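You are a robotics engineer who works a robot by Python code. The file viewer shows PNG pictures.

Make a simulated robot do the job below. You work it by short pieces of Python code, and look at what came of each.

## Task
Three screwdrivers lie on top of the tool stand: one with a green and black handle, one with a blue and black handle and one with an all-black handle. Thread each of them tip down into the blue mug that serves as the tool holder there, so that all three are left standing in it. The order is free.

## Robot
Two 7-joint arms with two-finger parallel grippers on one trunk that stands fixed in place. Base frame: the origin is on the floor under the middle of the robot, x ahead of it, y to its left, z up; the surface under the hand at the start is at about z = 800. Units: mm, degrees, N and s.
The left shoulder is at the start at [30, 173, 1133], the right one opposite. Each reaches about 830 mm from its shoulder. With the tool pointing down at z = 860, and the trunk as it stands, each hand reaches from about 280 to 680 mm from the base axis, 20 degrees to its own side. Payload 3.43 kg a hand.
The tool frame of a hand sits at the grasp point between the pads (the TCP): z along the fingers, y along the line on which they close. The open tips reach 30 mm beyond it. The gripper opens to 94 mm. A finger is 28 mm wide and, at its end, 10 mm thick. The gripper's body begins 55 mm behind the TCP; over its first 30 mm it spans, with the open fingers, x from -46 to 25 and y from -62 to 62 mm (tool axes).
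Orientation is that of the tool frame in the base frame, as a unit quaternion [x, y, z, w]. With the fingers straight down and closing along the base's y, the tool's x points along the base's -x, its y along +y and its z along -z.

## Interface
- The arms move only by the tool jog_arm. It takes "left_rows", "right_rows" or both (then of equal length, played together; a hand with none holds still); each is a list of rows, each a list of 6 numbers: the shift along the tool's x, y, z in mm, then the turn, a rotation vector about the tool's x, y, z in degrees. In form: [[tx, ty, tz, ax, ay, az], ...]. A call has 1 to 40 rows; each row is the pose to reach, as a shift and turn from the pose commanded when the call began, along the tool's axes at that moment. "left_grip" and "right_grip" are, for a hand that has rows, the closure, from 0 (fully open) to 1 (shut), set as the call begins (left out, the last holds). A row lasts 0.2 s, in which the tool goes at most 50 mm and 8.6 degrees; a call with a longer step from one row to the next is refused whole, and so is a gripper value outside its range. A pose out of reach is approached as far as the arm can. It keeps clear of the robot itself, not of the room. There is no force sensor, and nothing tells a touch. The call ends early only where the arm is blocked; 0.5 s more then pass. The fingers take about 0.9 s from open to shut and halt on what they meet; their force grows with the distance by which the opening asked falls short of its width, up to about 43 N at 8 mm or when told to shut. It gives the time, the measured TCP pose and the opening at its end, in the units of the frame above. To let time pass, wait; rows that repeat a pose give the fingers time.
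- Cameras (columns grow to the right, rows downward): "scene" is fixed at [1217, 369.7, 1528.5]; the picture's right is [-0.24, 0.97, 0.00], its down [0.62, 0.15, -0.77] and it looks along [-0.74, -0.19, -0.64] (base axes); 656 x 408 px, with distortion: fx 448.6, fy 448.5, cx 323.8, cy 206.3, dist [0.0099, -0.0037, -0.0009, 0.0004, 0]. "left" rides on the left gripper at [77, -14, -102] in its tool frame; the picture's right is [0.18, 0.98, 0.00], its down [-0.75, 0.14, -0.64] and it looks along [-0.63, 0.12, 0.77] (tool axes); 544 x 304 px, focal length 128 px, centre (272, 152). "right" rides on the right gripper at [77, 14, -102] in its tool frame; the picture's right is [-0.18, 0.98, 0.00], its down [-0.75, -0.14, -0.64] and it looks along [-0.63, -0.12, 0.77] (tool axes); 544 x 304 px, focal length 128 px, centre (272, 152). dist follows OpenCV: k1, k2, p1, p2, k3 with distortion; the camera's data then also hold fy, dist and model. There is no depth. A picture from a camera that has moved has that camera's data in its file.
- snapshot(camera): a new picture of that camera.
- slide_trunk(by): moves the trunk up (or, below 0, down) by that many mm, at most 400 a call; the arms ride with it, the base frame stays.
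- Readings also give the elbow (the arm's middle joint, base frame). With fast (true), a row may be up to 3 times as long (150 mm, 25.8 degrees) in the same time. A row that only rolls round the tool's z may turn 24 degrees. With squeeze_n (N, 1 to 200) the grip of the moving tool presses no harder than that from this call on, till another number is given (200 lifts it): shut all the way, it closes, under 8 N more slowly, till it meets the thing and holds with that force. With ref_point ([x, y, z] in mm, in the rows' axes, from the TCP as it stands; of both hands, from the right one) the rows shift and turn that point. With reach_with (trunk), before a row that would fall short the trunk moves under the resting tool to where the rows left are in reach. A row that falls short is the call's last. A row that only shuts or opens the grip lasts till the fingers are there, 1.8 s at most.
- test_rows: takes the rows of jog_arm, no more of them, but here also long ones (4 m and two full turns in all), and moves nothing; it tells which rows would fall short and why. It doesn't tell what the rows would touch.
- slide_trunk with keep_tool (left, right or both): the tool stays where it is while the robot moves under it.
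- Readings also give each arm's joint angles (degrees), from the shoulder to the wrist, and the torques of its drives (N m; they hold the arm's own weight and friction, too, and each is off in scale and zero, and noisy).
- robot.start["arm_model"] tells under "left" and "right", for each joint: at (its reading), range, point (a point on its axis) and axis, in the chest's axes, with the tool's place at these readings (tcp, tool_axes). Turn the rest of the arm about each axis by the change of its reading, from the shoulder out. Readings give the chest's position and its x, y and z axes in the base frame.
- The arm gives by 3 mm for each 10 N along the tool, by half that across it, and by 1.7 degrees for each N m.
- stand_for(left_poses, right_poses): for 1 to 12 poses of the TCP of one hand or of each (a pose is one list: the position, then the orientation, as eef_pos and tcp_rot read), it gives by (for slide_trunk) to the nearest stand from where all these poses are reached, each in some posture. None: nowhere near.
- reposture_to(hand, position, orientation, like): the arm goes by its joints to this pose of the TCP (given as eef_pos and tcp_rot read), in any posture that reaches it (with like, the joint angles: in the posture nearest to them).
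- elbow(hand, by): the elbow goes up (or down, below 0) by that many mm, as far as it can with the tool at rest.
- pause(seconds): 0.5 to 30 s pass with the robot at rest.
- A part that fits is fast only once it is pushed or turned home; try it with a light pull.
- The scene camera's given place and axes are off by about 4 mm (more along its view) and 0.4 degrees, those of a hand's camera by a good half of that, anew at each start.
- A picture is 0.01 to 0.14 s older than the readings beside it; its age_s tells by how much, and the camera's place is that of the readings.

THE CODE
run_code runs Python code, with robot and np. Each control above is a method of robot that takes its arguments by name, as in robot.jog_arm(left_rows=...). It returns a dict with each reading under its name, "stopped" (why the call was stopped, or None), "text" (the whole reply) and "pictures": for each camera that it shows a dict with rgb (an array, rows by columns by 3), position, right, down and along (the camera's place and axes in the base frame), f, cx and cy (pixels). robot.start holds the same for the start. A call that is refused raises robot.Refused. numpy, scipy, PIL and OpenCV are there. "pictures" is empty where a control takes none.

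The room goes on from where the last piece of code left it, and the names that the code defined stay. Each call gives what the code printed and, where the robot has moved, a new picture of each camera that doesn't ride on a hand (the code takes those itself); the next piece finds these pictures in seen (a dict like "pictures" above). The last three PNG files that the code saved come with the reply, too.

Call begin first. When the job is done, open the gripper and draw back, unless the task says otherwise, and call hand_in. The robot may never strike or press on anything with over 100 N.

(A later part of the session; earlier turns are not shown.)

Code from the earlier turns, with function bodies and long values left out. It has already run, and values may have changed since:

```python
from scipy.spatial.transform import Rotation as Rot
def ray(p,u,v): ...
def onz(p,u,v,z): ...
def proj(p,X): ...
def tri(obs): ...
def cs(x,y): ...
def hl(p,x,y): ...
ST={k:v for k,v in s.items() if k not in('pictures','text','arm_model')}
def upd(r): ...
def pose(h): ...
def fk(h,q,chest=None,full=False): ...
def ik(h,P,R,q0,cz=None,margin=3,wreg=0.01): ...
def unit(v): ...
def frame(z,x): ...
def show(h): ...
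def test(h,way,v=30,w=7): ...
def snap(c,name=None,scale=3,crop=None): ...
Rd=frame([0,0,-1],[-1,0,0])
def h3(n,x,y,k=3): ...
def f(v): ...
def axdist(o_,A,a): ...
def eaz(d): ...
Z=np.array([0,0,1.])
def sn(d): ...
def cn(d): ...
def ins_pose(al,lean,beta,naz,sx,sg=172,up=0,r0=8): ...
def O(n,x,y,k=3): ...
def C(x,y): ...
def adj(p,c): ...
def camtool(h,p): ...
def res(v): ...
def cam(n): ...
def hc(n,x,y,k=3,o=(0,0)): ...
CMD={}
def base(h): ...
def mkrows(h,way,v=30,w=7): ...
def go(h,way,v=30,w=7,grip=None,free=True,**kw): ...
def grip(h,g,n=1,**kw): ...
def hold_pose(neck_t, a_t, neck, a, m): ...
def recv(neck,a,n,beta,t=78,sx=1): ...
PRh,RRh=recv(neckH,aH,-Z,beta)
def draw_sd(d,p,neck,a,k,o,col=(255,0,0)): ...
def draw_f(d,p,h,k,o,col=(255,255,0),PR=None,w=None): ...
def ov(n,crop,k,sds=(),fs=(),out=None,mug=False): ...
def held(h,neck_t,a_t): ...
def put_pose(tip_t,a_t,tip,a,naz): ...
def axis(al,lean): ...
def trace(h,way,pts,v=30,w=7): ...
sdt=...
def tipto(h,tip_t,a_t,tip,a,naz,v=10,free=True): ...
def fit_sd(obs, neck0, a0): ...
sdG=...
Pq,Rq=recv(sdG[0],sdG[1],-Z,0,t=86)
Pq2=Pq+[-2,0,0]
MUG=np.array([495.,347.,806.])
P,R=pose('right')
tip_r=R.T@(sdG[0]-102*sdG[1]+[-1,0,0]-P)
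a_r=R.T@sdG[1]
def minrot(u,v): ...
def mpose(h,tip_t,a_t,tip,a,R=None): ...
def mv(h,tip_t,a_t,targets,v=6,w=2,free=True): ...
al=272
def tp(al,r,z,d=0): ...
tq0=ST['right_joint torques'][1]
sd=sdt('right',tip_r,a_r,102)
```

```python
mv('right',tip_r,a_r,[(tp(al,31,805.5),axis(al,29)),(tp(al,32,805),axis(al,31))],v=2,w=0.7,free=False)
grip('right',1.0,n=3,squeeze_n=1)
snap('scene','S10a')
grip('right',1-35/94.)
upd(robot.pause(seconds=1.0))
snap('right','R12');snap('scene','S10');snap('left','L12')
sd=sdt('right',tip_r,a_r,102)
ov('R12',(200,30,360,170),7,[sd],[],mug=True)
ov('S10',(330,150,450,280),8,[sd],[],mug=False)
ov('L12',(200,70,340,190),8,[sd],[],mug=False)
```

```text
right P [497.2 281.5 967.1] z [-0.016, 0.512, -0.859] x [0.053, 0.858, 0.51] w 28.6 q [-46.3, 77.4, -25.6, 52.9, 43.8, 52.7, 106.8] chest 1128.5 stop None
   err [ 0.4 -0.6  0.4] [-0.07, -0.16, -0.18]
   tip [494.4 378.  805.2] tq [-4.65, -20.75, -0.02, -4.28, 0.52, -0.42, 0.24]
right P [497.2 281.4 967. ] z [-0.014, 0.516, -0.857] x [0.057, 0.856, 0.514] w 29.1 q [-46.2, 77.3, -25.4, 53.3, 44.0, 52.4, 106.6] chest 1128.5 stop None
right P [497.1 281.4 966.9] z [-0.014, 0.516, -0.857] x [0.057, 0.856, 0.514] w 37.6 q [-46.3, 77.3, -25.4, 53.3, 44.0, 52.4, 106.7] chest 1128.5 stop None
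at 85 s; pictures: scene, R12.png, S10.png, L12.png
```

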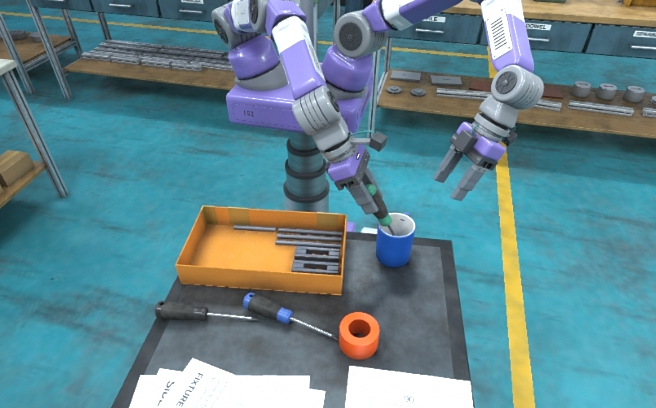

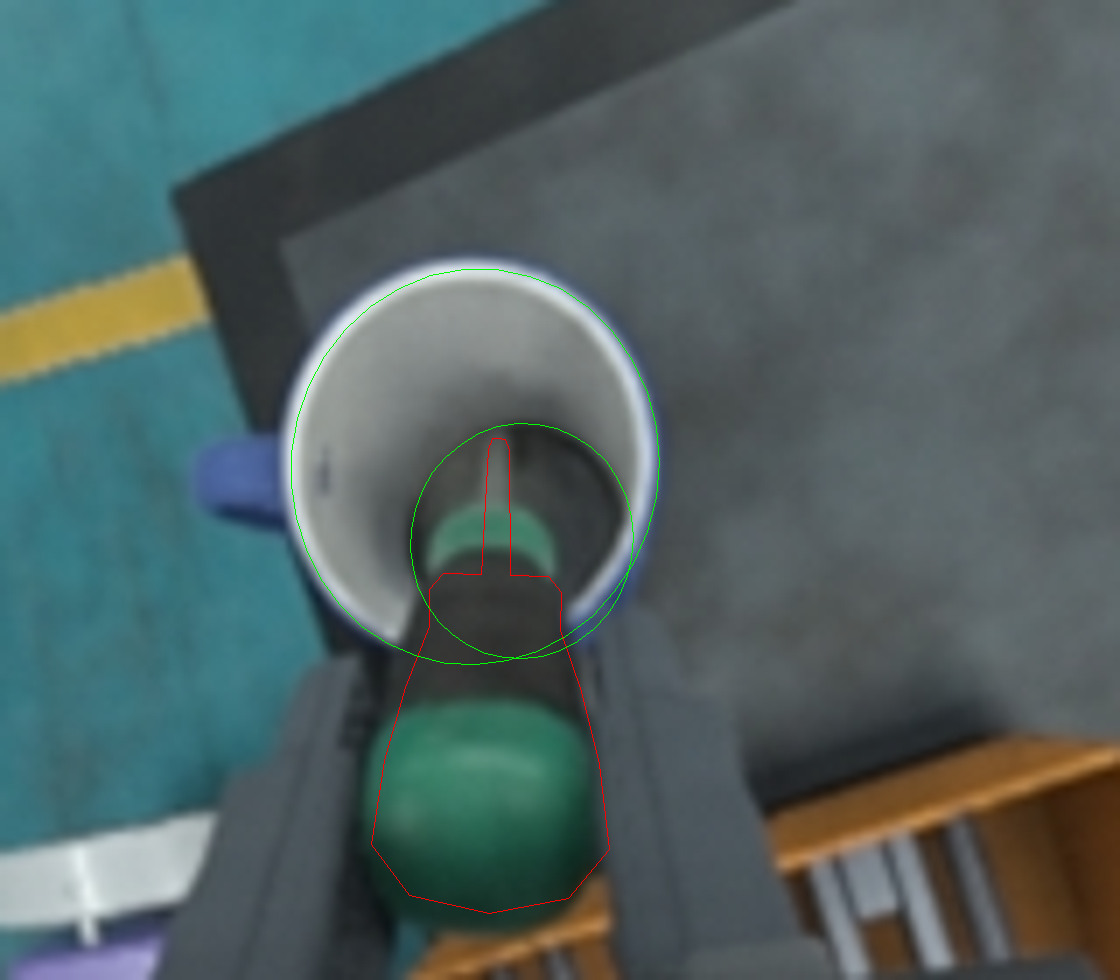

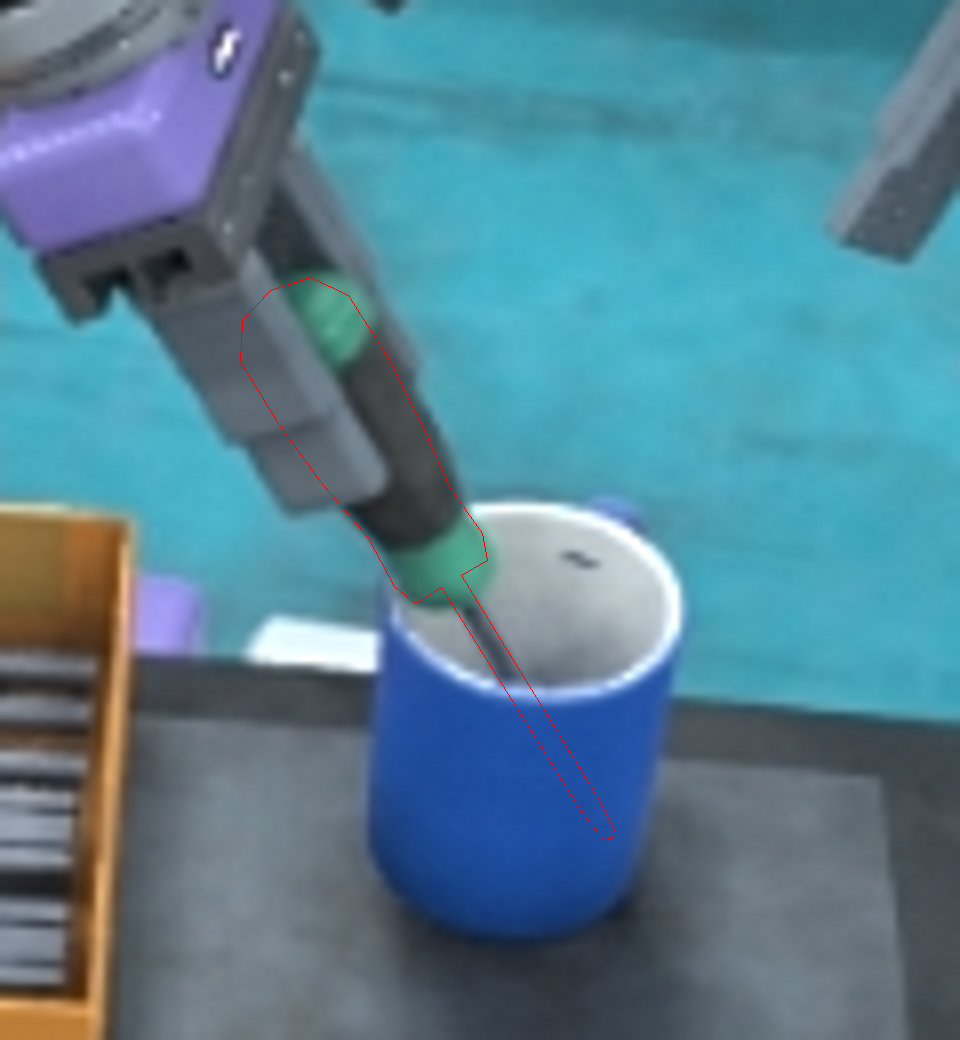

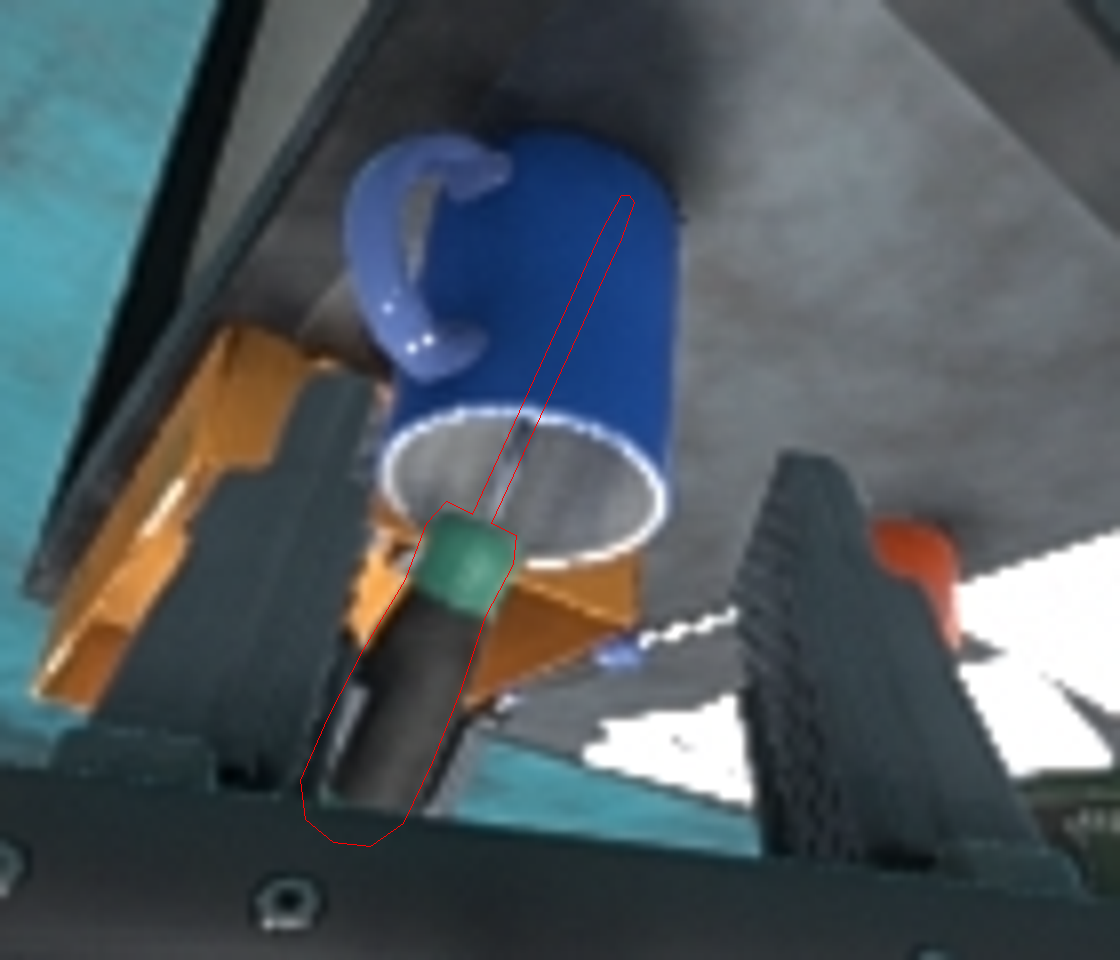

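```python
sdG=sd
grip('right',0.4,squeeze_n=200)
P,R=base('right')
go('right',[(P-70*R[:,2],R)],v=12)
go('right',[(P-70*R[:,2]+[0,-60,30],R),(PRh-80*RRh[:,2]+[-30,-130,30],RRh)],v=30)
snap('scene','S11');ov('S11',(330,150,450,280),8,[sdG],[],mug=True)
# blue
print('blue hole',tri([hc('S0',565,463,4,(110,180)),hc('R1',936,486),hc('R2',908,357),hc('R3',1055,347),hc('L6',1102,281),hc('R10',1142,905,5,(160,0))]))
print('blue neck',tri([hc('S0',722,553,4,(110,180)),hc('R3',1039,268),hc('L6',1288,100),hc('L7',1111,165),hc('R10',1103,708,5,(160,0))]))
print('blue se',tri([hc('S0',886,622,4,(110,180)),hc('R3',1030,198),hc('R10',1086,527,5,(160,0))]))
print('black hole',tri([hc('S0',206,494,4,(110,180)),hc('R1',811,235),hc('R3',1220,556)]))
print('black neck',tri([hc('S0',388,535,4,(110,180)),hc('R1',866,377),hc('R2',818,195),hc('R3',1138,441),hc('L6',1078,344),hc('L7',1009,329)]))
print('black se',tri([hc('S0',563,553,4,(110,180)),hc('R1',898,468),hc('R2',867,350),hc('R3',1079,340)]))
print('tray fr',tri([hc('S0',932,380,4,(110,180)),hc('R3',921,172),hc('R10',910,553,5,(160,0))]))
```

```text
right P [497.1 281.4 966.9] z [-0.014, 0.516, -0.857] x [0.057, 0.856, 0.514] w 55.9 q [-46.3, 77.3, -25.4, 53.3, 44.0, 52.4, 106.7] chest 1128.5 stop None
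right P [ 498.1  244.4 1027.7] z [-0.014, 0.516, -0.857] x [0.057, 0.856, 0.514] w 55.9 q [-47.6, 67.6, -28.4, 60.8, 43.8, 56.4, 104.6] chest 1125.7 stop None
   err [ 0.  -1.7  1. ] [-0.21, 0.11, 0.03]
right P [ 498.8 -143.4 1035.1] z [0.004, 0.82, -0.572] x [0.001, 0.572, 0.82] w 55.9 q [-1.3, 41.1, -23.5, 89.7, 50.9, 74.2, 46.9] chest 1128.5 stop None
   err [-1.2  0.1 -0.8] [-0.22, 0.09, 0.07]
blue hole (array([701.4,  93.1, 831.5]), [2.4, 0.8, 0.3, 2.6, 2.0, 2.3])
blue neck (array([719.6, 177.5, 811.4]), [2.9, 2.8, 2.6, 2.3, 2.0])
blue se (array([736.1, 263.8, 803.5]), [0.7, 1.3, 0.8])
black hole (array([762.5, -66.7, 830.2]), [0.5, 0.9, 0.5])
black neck (array([750.3,  20.2, 812.5]), [1.2, 2.2, 1.5, 2.0, 0.9, 1.3])
black se (array([736.1, 106.3, 807.3]), [2.5, 0.2, 1.6, 2.9])
tray fr (array([630.3, 260.6, 856.3]), [1.3, 0.3, 1.3])
at 91 s; pictures: scene, S11.png
```

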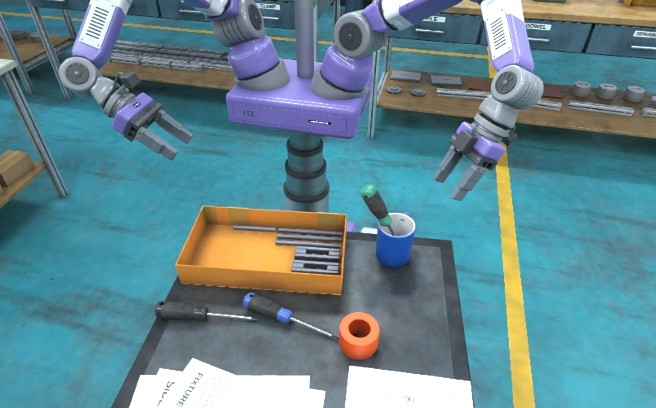

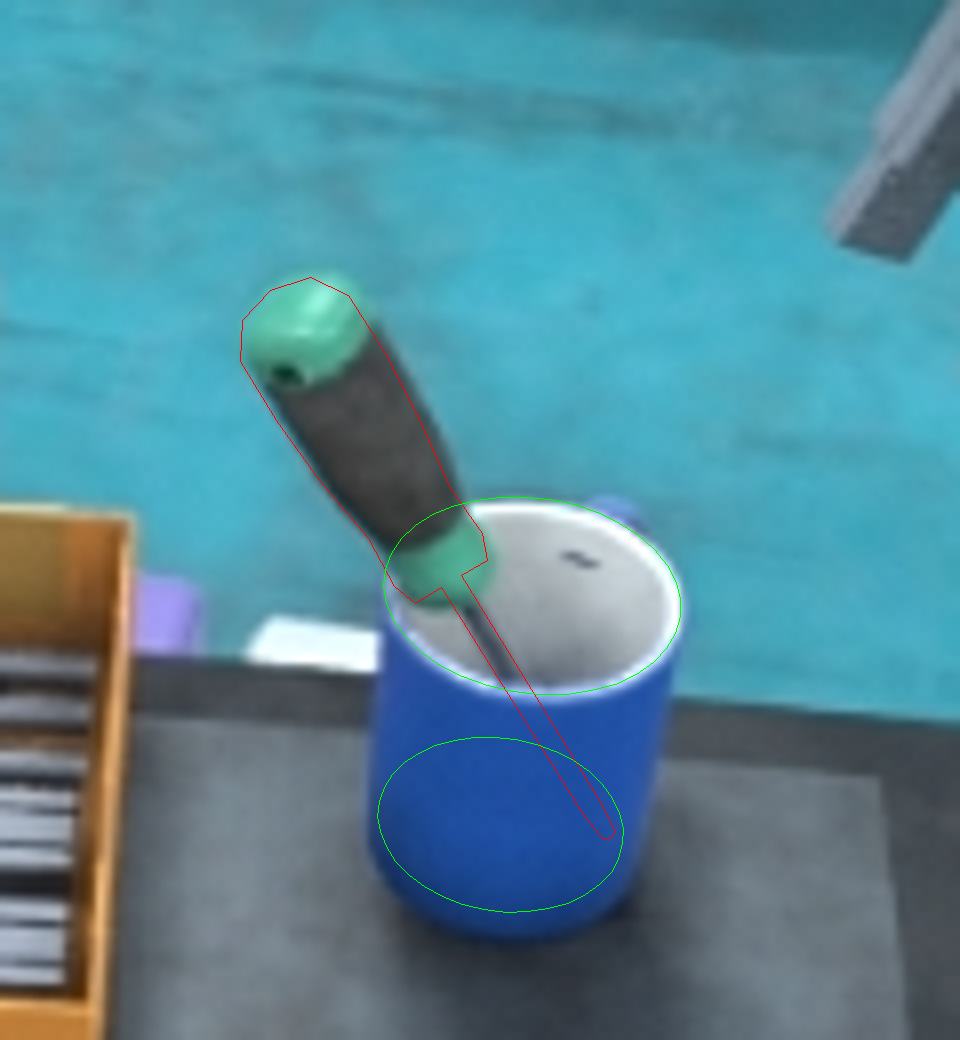

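```python
def segd(p,a,b):
    t=np.clip((p-a)@(b-a)/((b-a)@(b-a)),0,1);return np.linalg.norm(a+t*(b-a)-p)
def armclear(h,q,pts,cz=None):
    P,R,J=fk(h,q,None if cz is None else [0.5,-0.8,cz],full=True)
    segs=[(J[1],J[3]),(J[3],J[4]),(J[4],J[5]),(J[5],P-70*R[:,2])]
    return [round(min(segd(p,a,b) for p in pts)) for a,b in segs]
GB=[sdG[0]+t*sdG[1] for t in(0,45,88)];print(GB[-1])
ab=unit([-0.195,-0.981,0]);ob=unit([0.981,-0.195,0]);neckB=np.array([720.5,180,812.])
th=18.5
RbL=frame(sn(th)*ob-cn(th)*Z,ab)
Gb=neckB+22*ab+[0,0,0.7]
PbL=Gb-26*RbL[:,2];print(PbL)
for cz in(1128,1080,1050):
    q,e=ik('left',PbL,RbL,[5,70,5,30,-20,50,95],cz=cz);print(cz,q,round(e,1),armclear('left',q,GB,cz))
P,R=base('left')
way=[(P+[0,20,130],R),([560,300,1130],Rd),([660,165,1020],RbL)]
test('left',way)
go('left',way,grip=0.5)
print(armclear('left',ST['left_joint angles'],GB))
```

```text
[497.5 280.5 968.1]
[708.1 160.  837.4]
1128 [  3.9  86.8   4.   24.1 -23.4  51.3  83.1] 0.0 [220, 166, 147, 193]
1080 [  2.6  78.9   4.   32.  -23.9  51.9  85.1] 0.0 [215, 162, 144, 193]
1050 [  1.8  75.4   4.2  33.7 -23.9  53.9  85.5] 0.0 [209, 156, 140, 193]
every row is in reach
left P [ 661.2  165.8 1020.8] z [0.315, -0.06, -0.947] x [-0.192, -0.981, -0.002] w 47.1 q [-0.8, 53.1, 3.6, 59.7, -24.8, 51.6, 91.1] chest 1128.4 stop None
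   err [1.2 0.8 0.8] [0.21, -0.14, -0.12]
[374, 333, 284, 216]
at 96 s; pictures: scene
```

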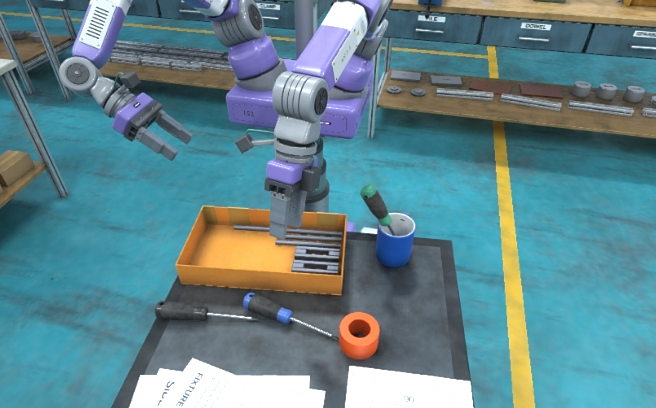

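```python
upd(robot.slide_trunk(by=-70,keep_tool='both'));CMD.clear()
th=17
RbL=frame(sn(th)*ob-cn(th)*Z,ab);PbL=Gb-26*RbL[:,2]
test('left',[(PbL-45*RbL[:,2],RbL),(PbL,RbL)])
go('left',[(PbL-45*RbL[:,2],RbL)],v=20)
snap('left','L13');snap('scene','S12')
sdB=(neckB,unit(ab+[0,0,0.04]))
sdK=(np.array([750.3,20.2,812.5]),unit([0.165,-0.986,0.04]))
ov('L13',(180,0,380,190),6,[sdB,sdK],['left'])
ov('S12',(200,220,390,370),6,[sdB,sdK],['left'])
```

```text
every row is in reach
left P [696.1 163.1 878.9] z [0.28, -0.054, -0.958] x [-0.195, -0.981, -0.001] w 47.1 q [0.7, 69.8, 3.7, 39.1, -23.8, 56.4, 86.6] chest 1057.7 stop None
   err [ 0.2  0.6 -1.7] [-0.43, -0.08, 0.0]
at 100 s; pictures: scene, L13.png, S12.png
```

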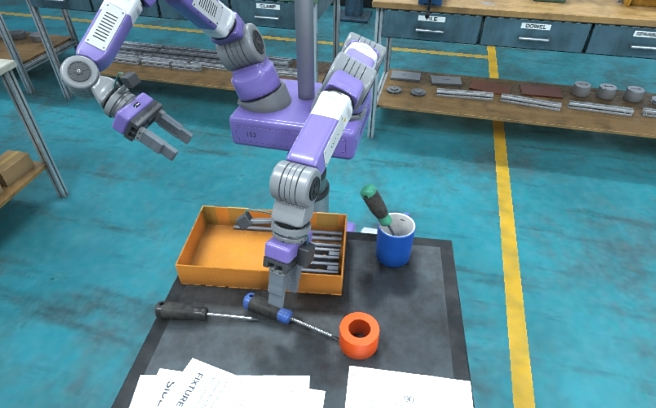

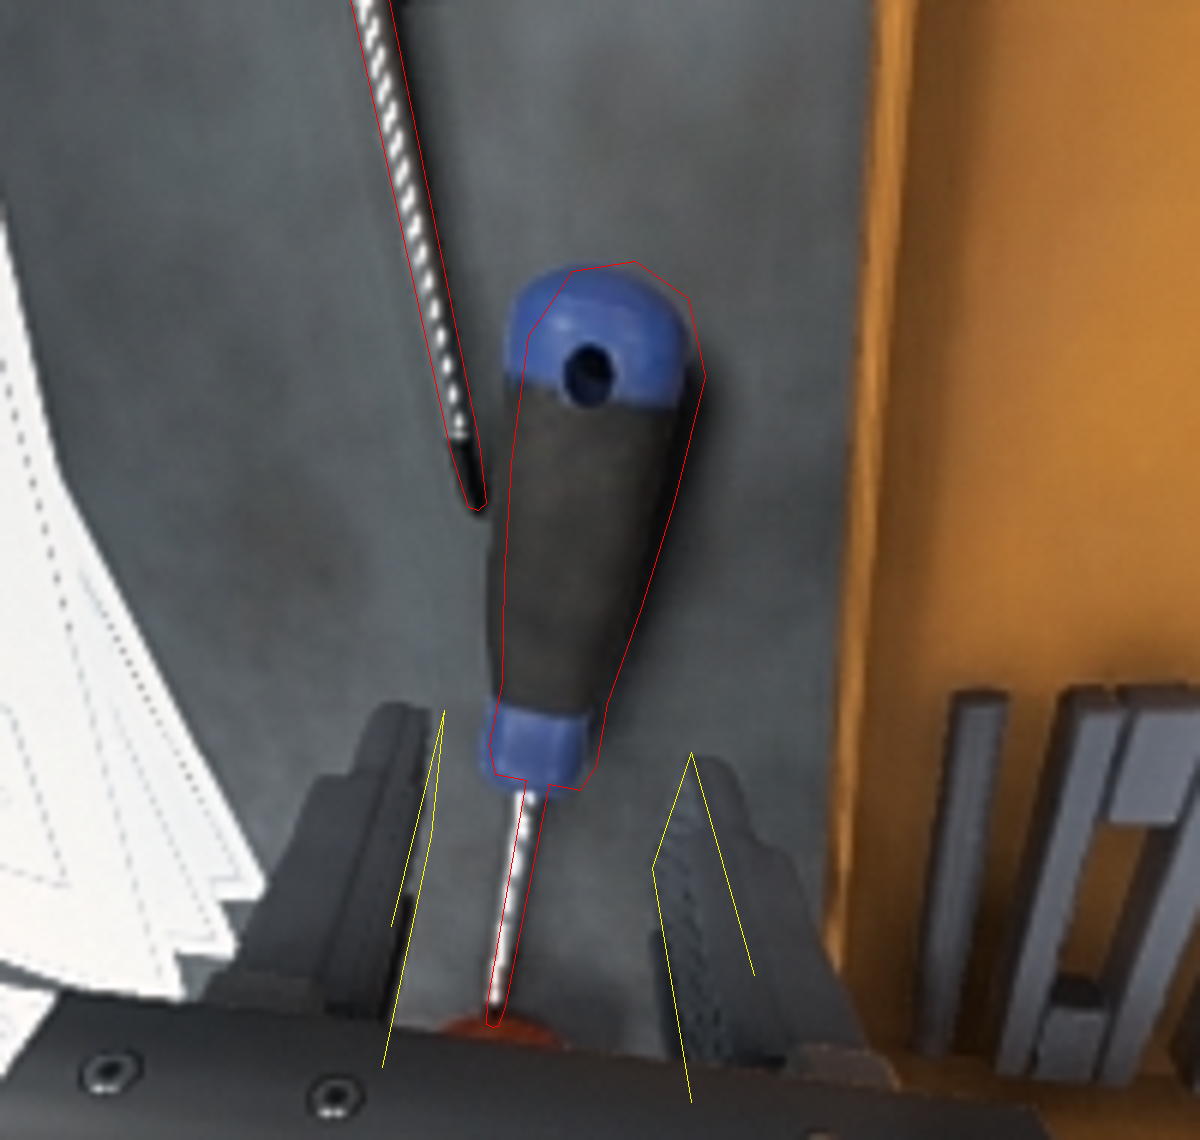

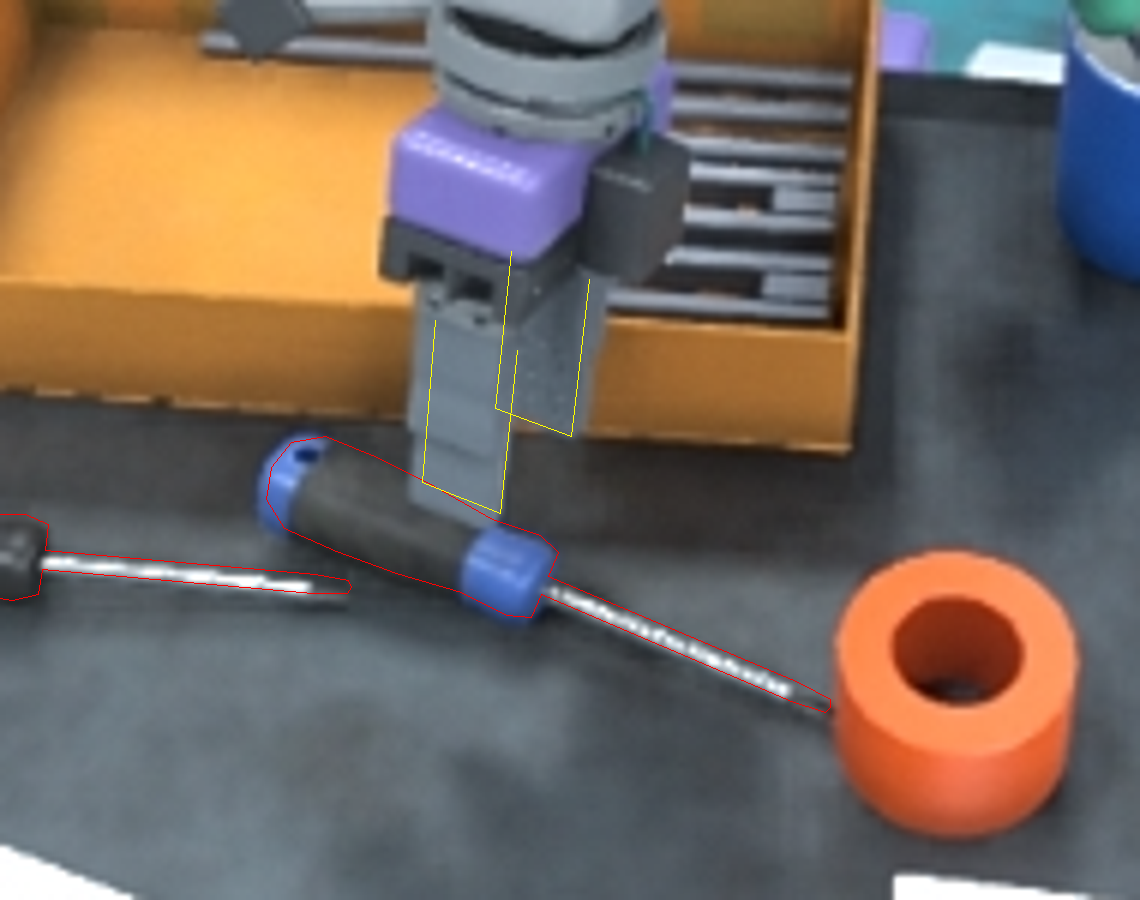

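```python
ab=unit([-0.187,-0.982,0]);ob=unit([0.982,-0.187,0]);neckB=np.array([722.8,179.6,812.])
sdB=(neckB,unit(ab+[0,0,0.04]))
Gb=neckB+20*ab+[0,0,0.7]
RbL=frame(sn(th)*ob-cn(th)*Z,ab)
go('left',[(Gb-45*RbL[:,2],RbL)],v=8,grip=1-38/94.)
go('left',[(Gb-30*RbL[:,2],RbL)],v=5);print(ST['left_joint torques'])
tq0=ST['left_joint torques'][1]
for dd in(27.5,26,24.5,23):
    go('left',[(Gb-dd*RbL[:,2],RbL)],v=3,free=False);print(ST['left_joint torques'])
    if ST['left_joint torques'][1]>tq0+1.8:break
snap('left','L13');snap('scene','S12')
ov('L13',(210,40,340,190),8,[sdB,sdK],['left'])
ov('S12',(220,250,350,350),9,[sdB,sdK],['left'])
```

```text
left P [704.5 161.8 854.9] z [0.285, -0.049, -0.957] x [-0.186, -0.983, -0.005] w 38.2 q [1.1, 75.6, 3.6, 31.6, -23.5, 57.3, 85.6] chest 1057.6 stop None
   err [-1.6 -0.6 -0.8] [-0.2, -0.28, 0.0]
left P [709.7 159.9 840.1] z [0.288, -0.06, -0.956] x [-0.189, -0.982, 0.004] w 38.2 q [1.5, 80.0, 4.1, 24.9, -22.9, 59.2, 83.9] chest 1057.6 stop None
   err [-0.7 -1.7 -1.3] [0.1, 0.27, 0.01]
[-6.97, -19.15, 0.11, -5.73, -0.06, -0.44, 0.02]
left P [710.1 161.4 838.7] z [0.288, -0.06, -0.956] x [-0.189, -0.982, 0.004] w 38.2 q [1.6, 81.0, 4.2, 23.1, -22.8, 59.8, 83.5] chest 1057.6 stop None
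   err [-1.1 -0.1 -0.3] [0.1, 0.27, 0.01]
[-6.91, -19.04, 0.16, -5.53, -0.07, -0.44, 0.01]
left P [711.3 161.7 837.4] z [0.288, -0.06, -0.956] x [-0.189, -0.982, 0.004] w 38.2 q [1.6, 82.0, 4.3, 21.3, -22.7, 60.6, 83.0] chest 1057.6 stop None
   err [-0.3  0.3 -0.2] [0.1, 0.27, 0.01]
[-7.09, -19.21, 0.13, -5.82, -0.04, -0.35, -0.01]
left P [711.7 162.  837.3] z [0.287, -0.055, -0.956] x [-0.188, -0.982, 0.0] w 38.3 q [1.5, 83.5, 4.5, 18.1, -22.6, 62.2, 82.4] chest 1057.6 stop None
   err [-0.3  0.7  1.2] [-0.0, 0.04, 0.05]
[-7.16, -18.0, 0.01, -5.77, 0.0, -0.5, -0.05]
left P [711.8 161.9 837.2] z [0.286, -0.053, -0.957] x [-0.185, -0.983, -0.0] w 38.2 q [1.2, 85.6, 4.4, 13.8, -22.4, 64.5, 81.6] chest 1058.0 stop None
   err [-0.7  0.7  2.5] [-0.09, -0.06, -0.1]
[-6.79, -15.69, 0.14, -3.47, 0.24, -0.55, 0.05]
at 104 s; pictures: scene, L13.png, S12.png
```

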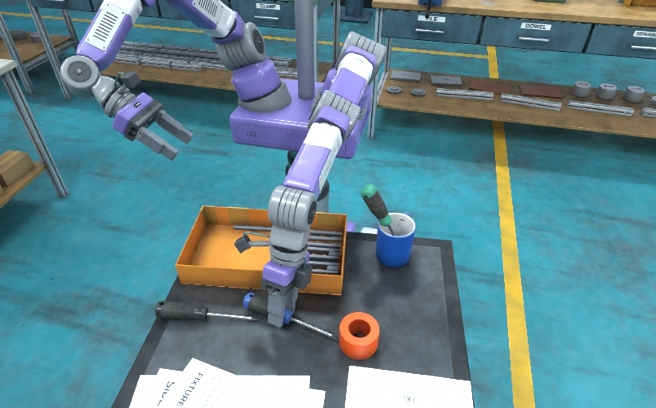

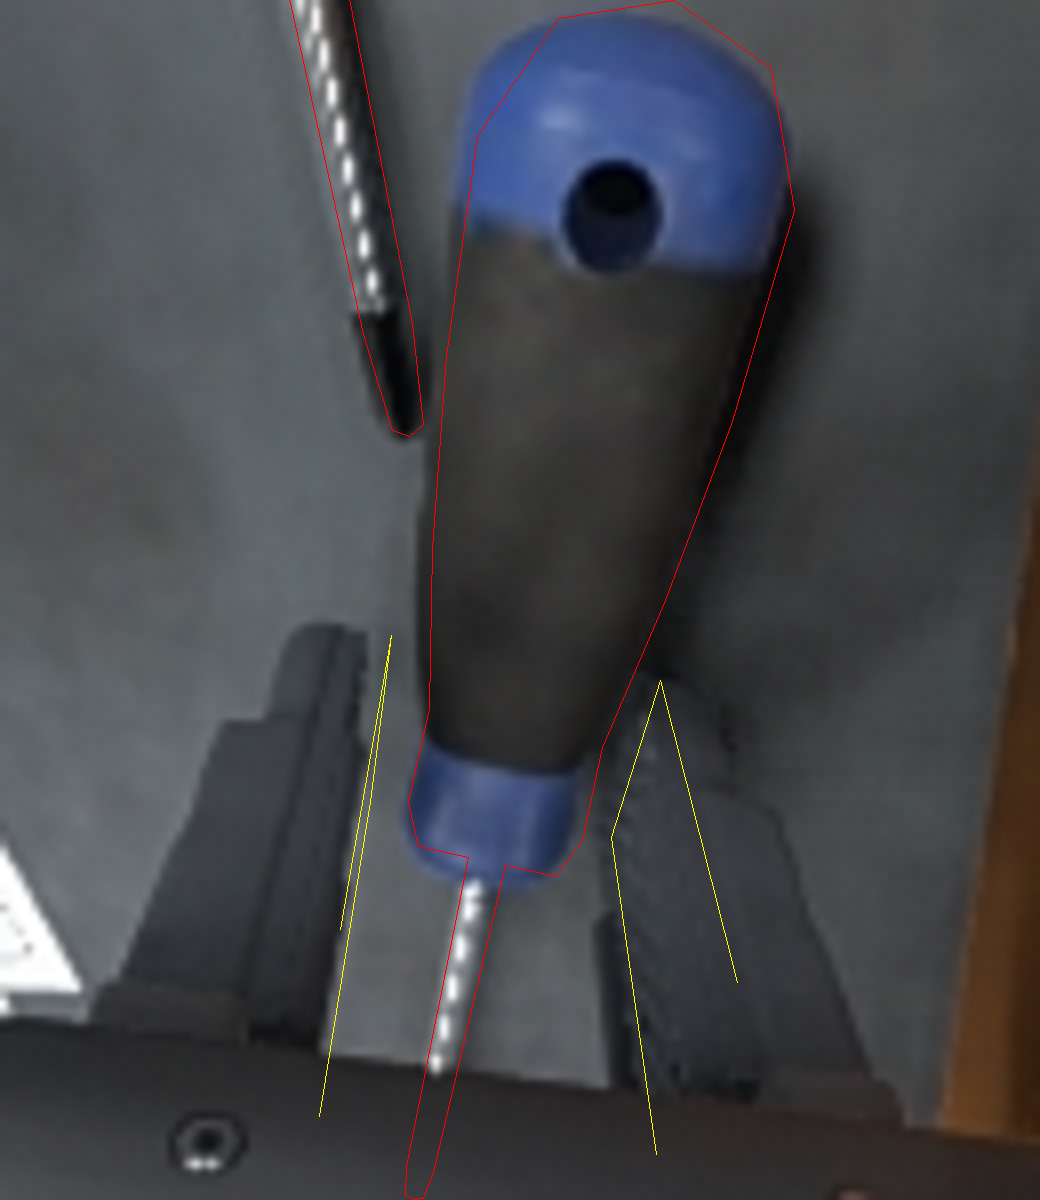

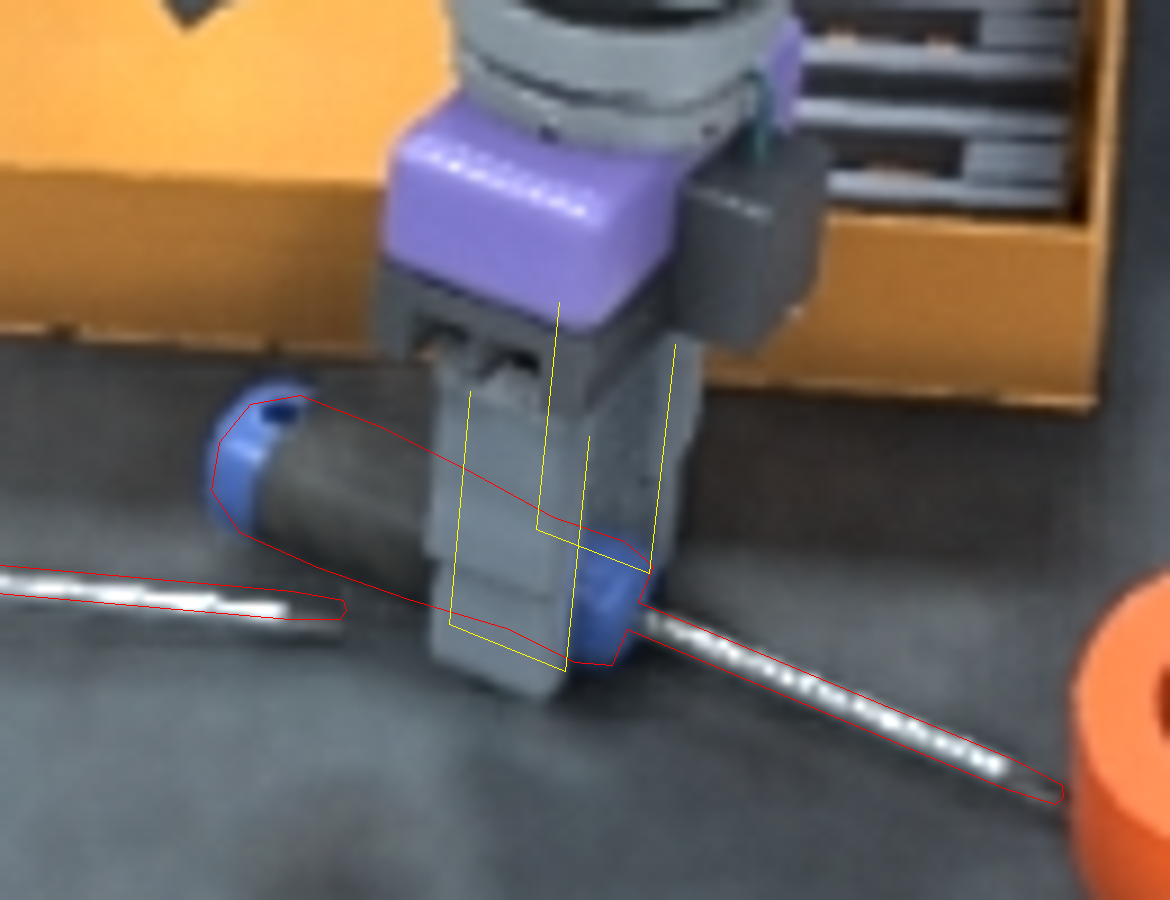

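```python
grip('left',1.0,squeeze_n=200)
Pb0,Rb0=pose('left')
P,R=base('left')
go('left',[(P+[-2,-3,14],R)],v=4)
upd(robot.pause(seconds=0.5));print(ST['left_width'])
snap('left','L14');snap('scene','S13')
neck_t=Rb0.T@(np.array([723.3,179.6,813.5])-Pb0);a_t=Rb0.T@sdB[1];neck_t[1]=0;a_t[1]=0;a_t=unit(a_t);print(neck_t,np.round(a_t,3).tolist())
sd=held('left',neck_t,a_t)
ov('L14',(210,40,340,190),8,[sd,sdK],['left'])
ov('S13',(220,250,350,350),9,[sd,sdK],['left'])
```

```text
left P [710.7 161.6 834.8] z [0.284, -0.054, -0.957] x [-0.184, -0.983, 0.001] w 27.3 q [1.2, 85.8, 4.4, 13.6, -22.3, 64.5, 81.6] chest 1058.0 stop None
left P [710.8 157.8 848.1] z [0.286, -0.053, -0.957] x [-0.185, -0.983, -0.0] w 27.3 q [0.7, 80.4, 3.9, 22.3, -22.7, 61.6, 83.8] chest 1056.3 stop None
   err [ 0.3 -0.4 -0.6] [-0.09, -0.06, -0.1]
27.3
[-20.   0.  23.] [0.999, 0.0, -0.038]
at 107 s; pictures: scene, L14.png, S13.png
```

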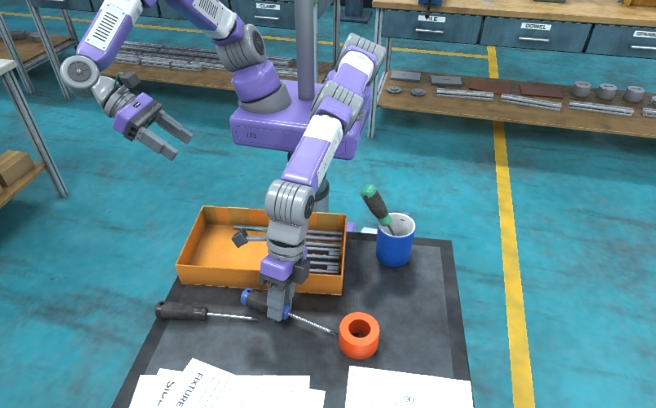

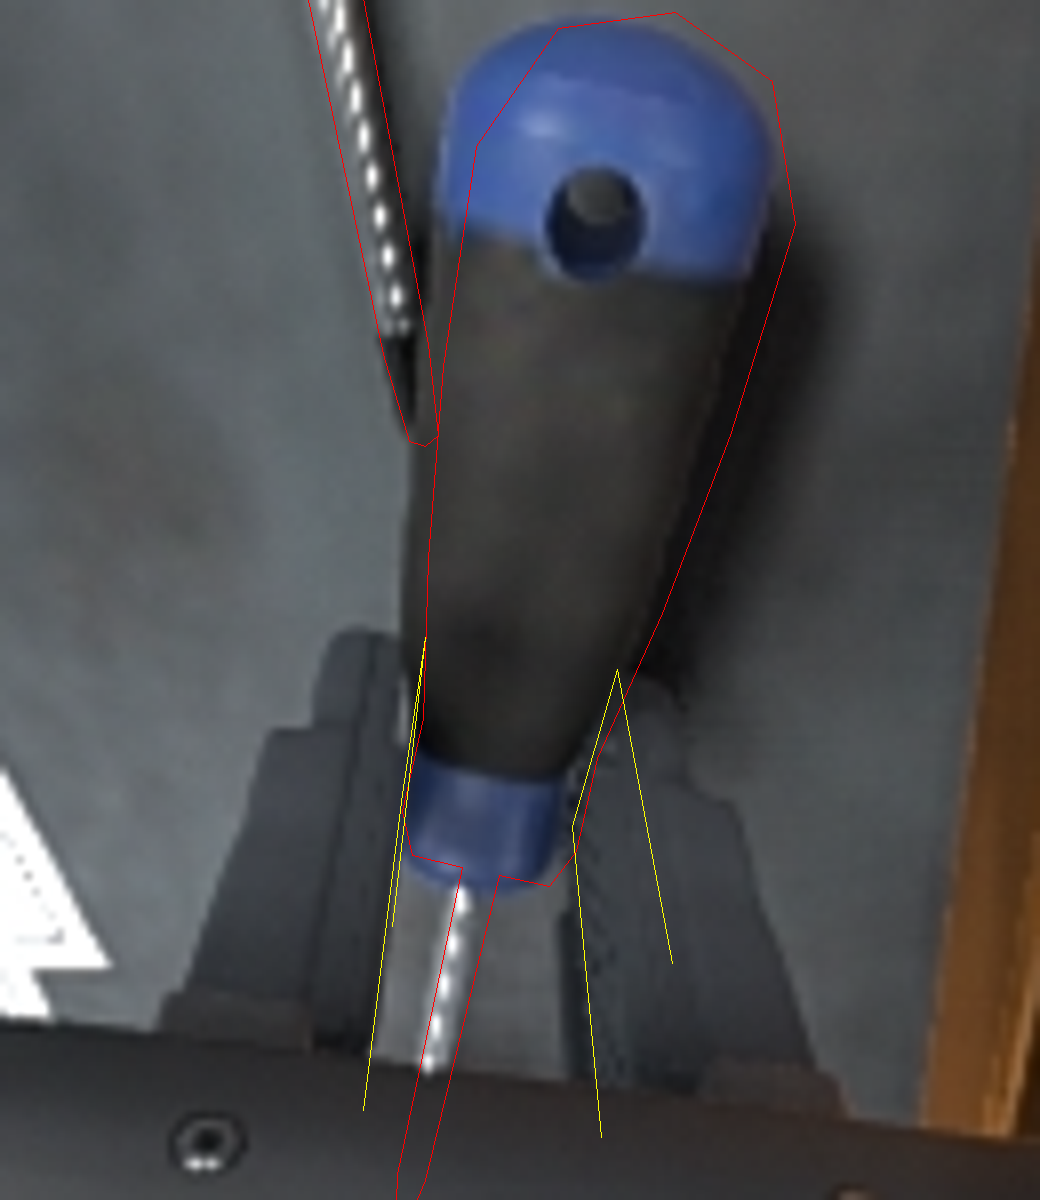

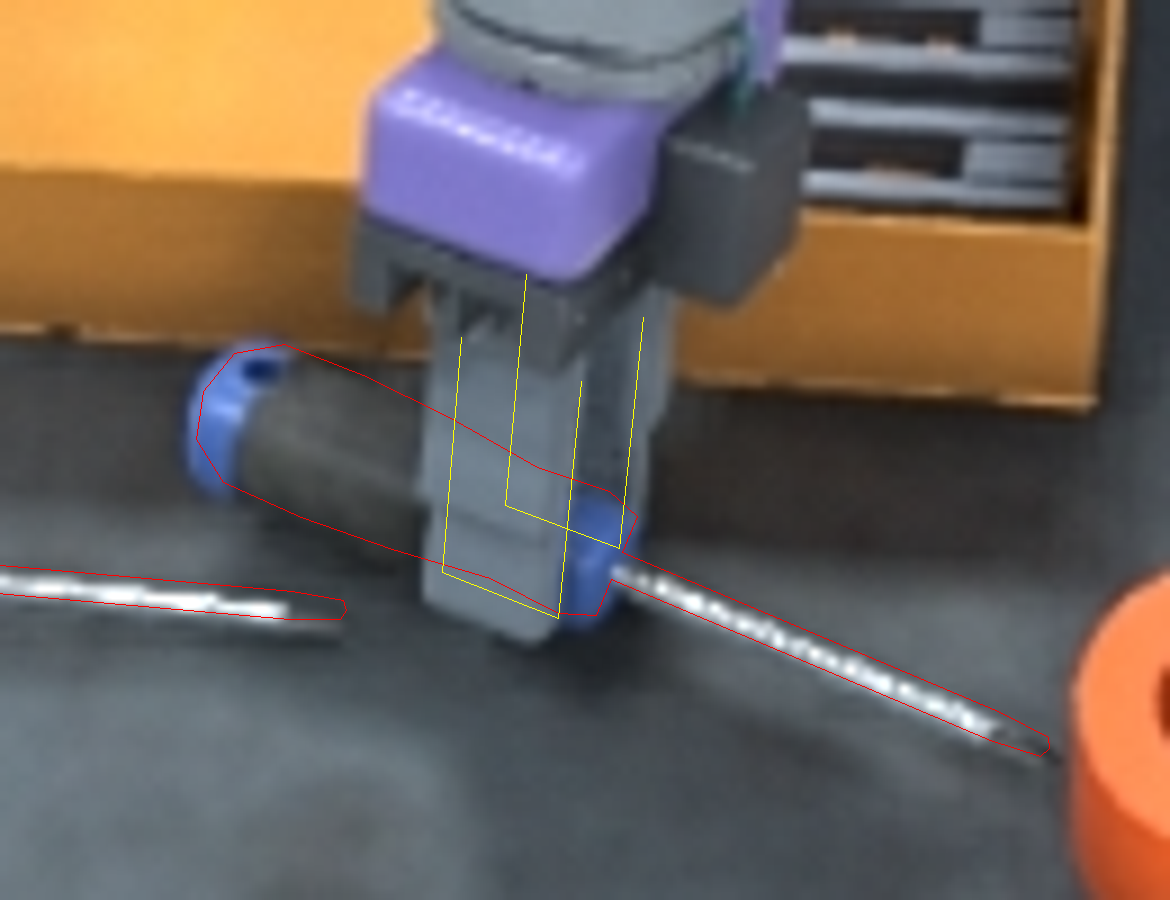

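```python
P,R=base('left')
go('left',[(P+[-10,-12,45],R),(P+[-50,-40,120],R)],v=15)
upd(robot.slide_trunk(by=72,keep_tool='both'));CMD.clear()
aH=np.array([0,1.,0]);neckH=np.array([550,-10,975.])
PLh,RLh=hold_pose(neck_t,a_t,neckH,aH,-Z)
# right on the shaft: fingers pointing toward the butt and down
zR=sn(40)*aH-cn(40)*Z
RRs=frame(zR,-aH);PRs=neckH-45*aH-12*zR
print(ik('right',PRs,RRs,[0,50,0,80,30,50,-100],cz=1128),ik('left',PLh,RLh,[0,50,0,80,-20,50,-60],cz=1128))
P,R=base('left')
wayL=[([600,80,1000],Rd),(PLh,RLh)]
wayR=[([500,-200,1090],frame([0,0.3,-1],[-1,0,0])),(PRs-90*zR,RRs)]
test('left',wayL);test('right',wayR+[(PRs,RRs)])
print(trace('left',wayL,[neck_t-102*a_t,neck_t+103*a_t])[::3].round(0))
```

```text
left P [660.4 117.9 970.1] z [0.286, -0.053, -0.957] x [-0.185, -0.983, -0.0] w 27.5 q [-6.0, 55.4, 4.0, 54.7, -25.9, 57.7, 95.8] chest 1059.6 stop None
   err [-0.2 -0.2  1.6] [-0.06, -0.04, -0.07]
(array([   1.5,   49.5,   -0.2,   80.2,   25.3,   53.6, -107.4]), np.float64(0.0002808276081699514)) (array([-16. ,  54.4,   3.8,  70.8, -22.7,  62.7, -59.7]), np.float64(0.0012714256492328921))
every row is in reach
every row is in reach
[[ 698.  231.  948.  635.   36.  952.]
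 [ 718.  201.  959.  593.   39.  957.]
 [ 730.  161.  967.  558.   50.  964.]
 [ 730.  113.  972.  530.   67.  973.]
 [ 717.   60.  973.  514.   85.  981.]
 [ 693.    2.  974.  511.   97.  979.]
 [ 654.  -49.  974.  518.  104.  978.]
 [ 605.  -88.  975.  532.  104.  976.]
 [ 550. -112.  975.  550.   93.  975.]]
at 111 s; pictures: scene
```

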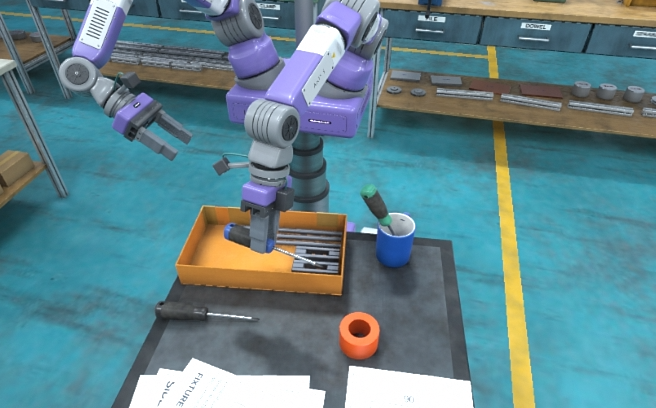

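```python
go('right',wayR[:1])
go('left',wayL,v=20,w=5)
go('right',[(PRs-60*zR,RRs)],grip=0.65)
snap('right','R14');snap('scene','S14')
sd=held('left',neck_t,a_t);print(sd)
ov('R14',(180,0,380,190),6,[sd],['right'])
ov('S14',(130,110,320,240),7,[sd],['left','right'])
```

```text
right P [ 499.7 -198.9 1089.9] z [-0.007, 0.289, -0.957] x [-1.0, -0.005, 0.005] w 55.9 q [-11.6, 30.3, -21.6, 85.2, 8.0, 66.5, -10.6] chest 1129.2 stop None
   err [-0.3  1.1 -0.1] [-0.1, 0.37, -0.18]
left P [551.3  10.4 994.9] z [0.003, -0.034, -0.999] x [0.003, 0.999, -0.034] w 27.6 q [-0.6, 59.1, 32.6, 70.9, -48.0, 70.6, -46.4] chest 1129.4 stop None
   err [ 1.3 -0.5 -2.3] [-0.16, 0.23, 0.17]
right P [ 552.2 -101.2 1029.4] z [-0.004, 0.642, -0.767] x [-0.0, -0.767, -0.642] w 33.0 q [9.6, 45.2, 9.3, 77.5, 15.3, 60.0, -101.0] chest 1129.5 stop None
   err [ 2.2  0.1 -0.8] [-0.26, 0.05, 0.01]
(array([551.4, -10.3, 972.5]), array([0., 1., 0.]))
at 125 s; pictures: scene, R14.png, S14.png
```

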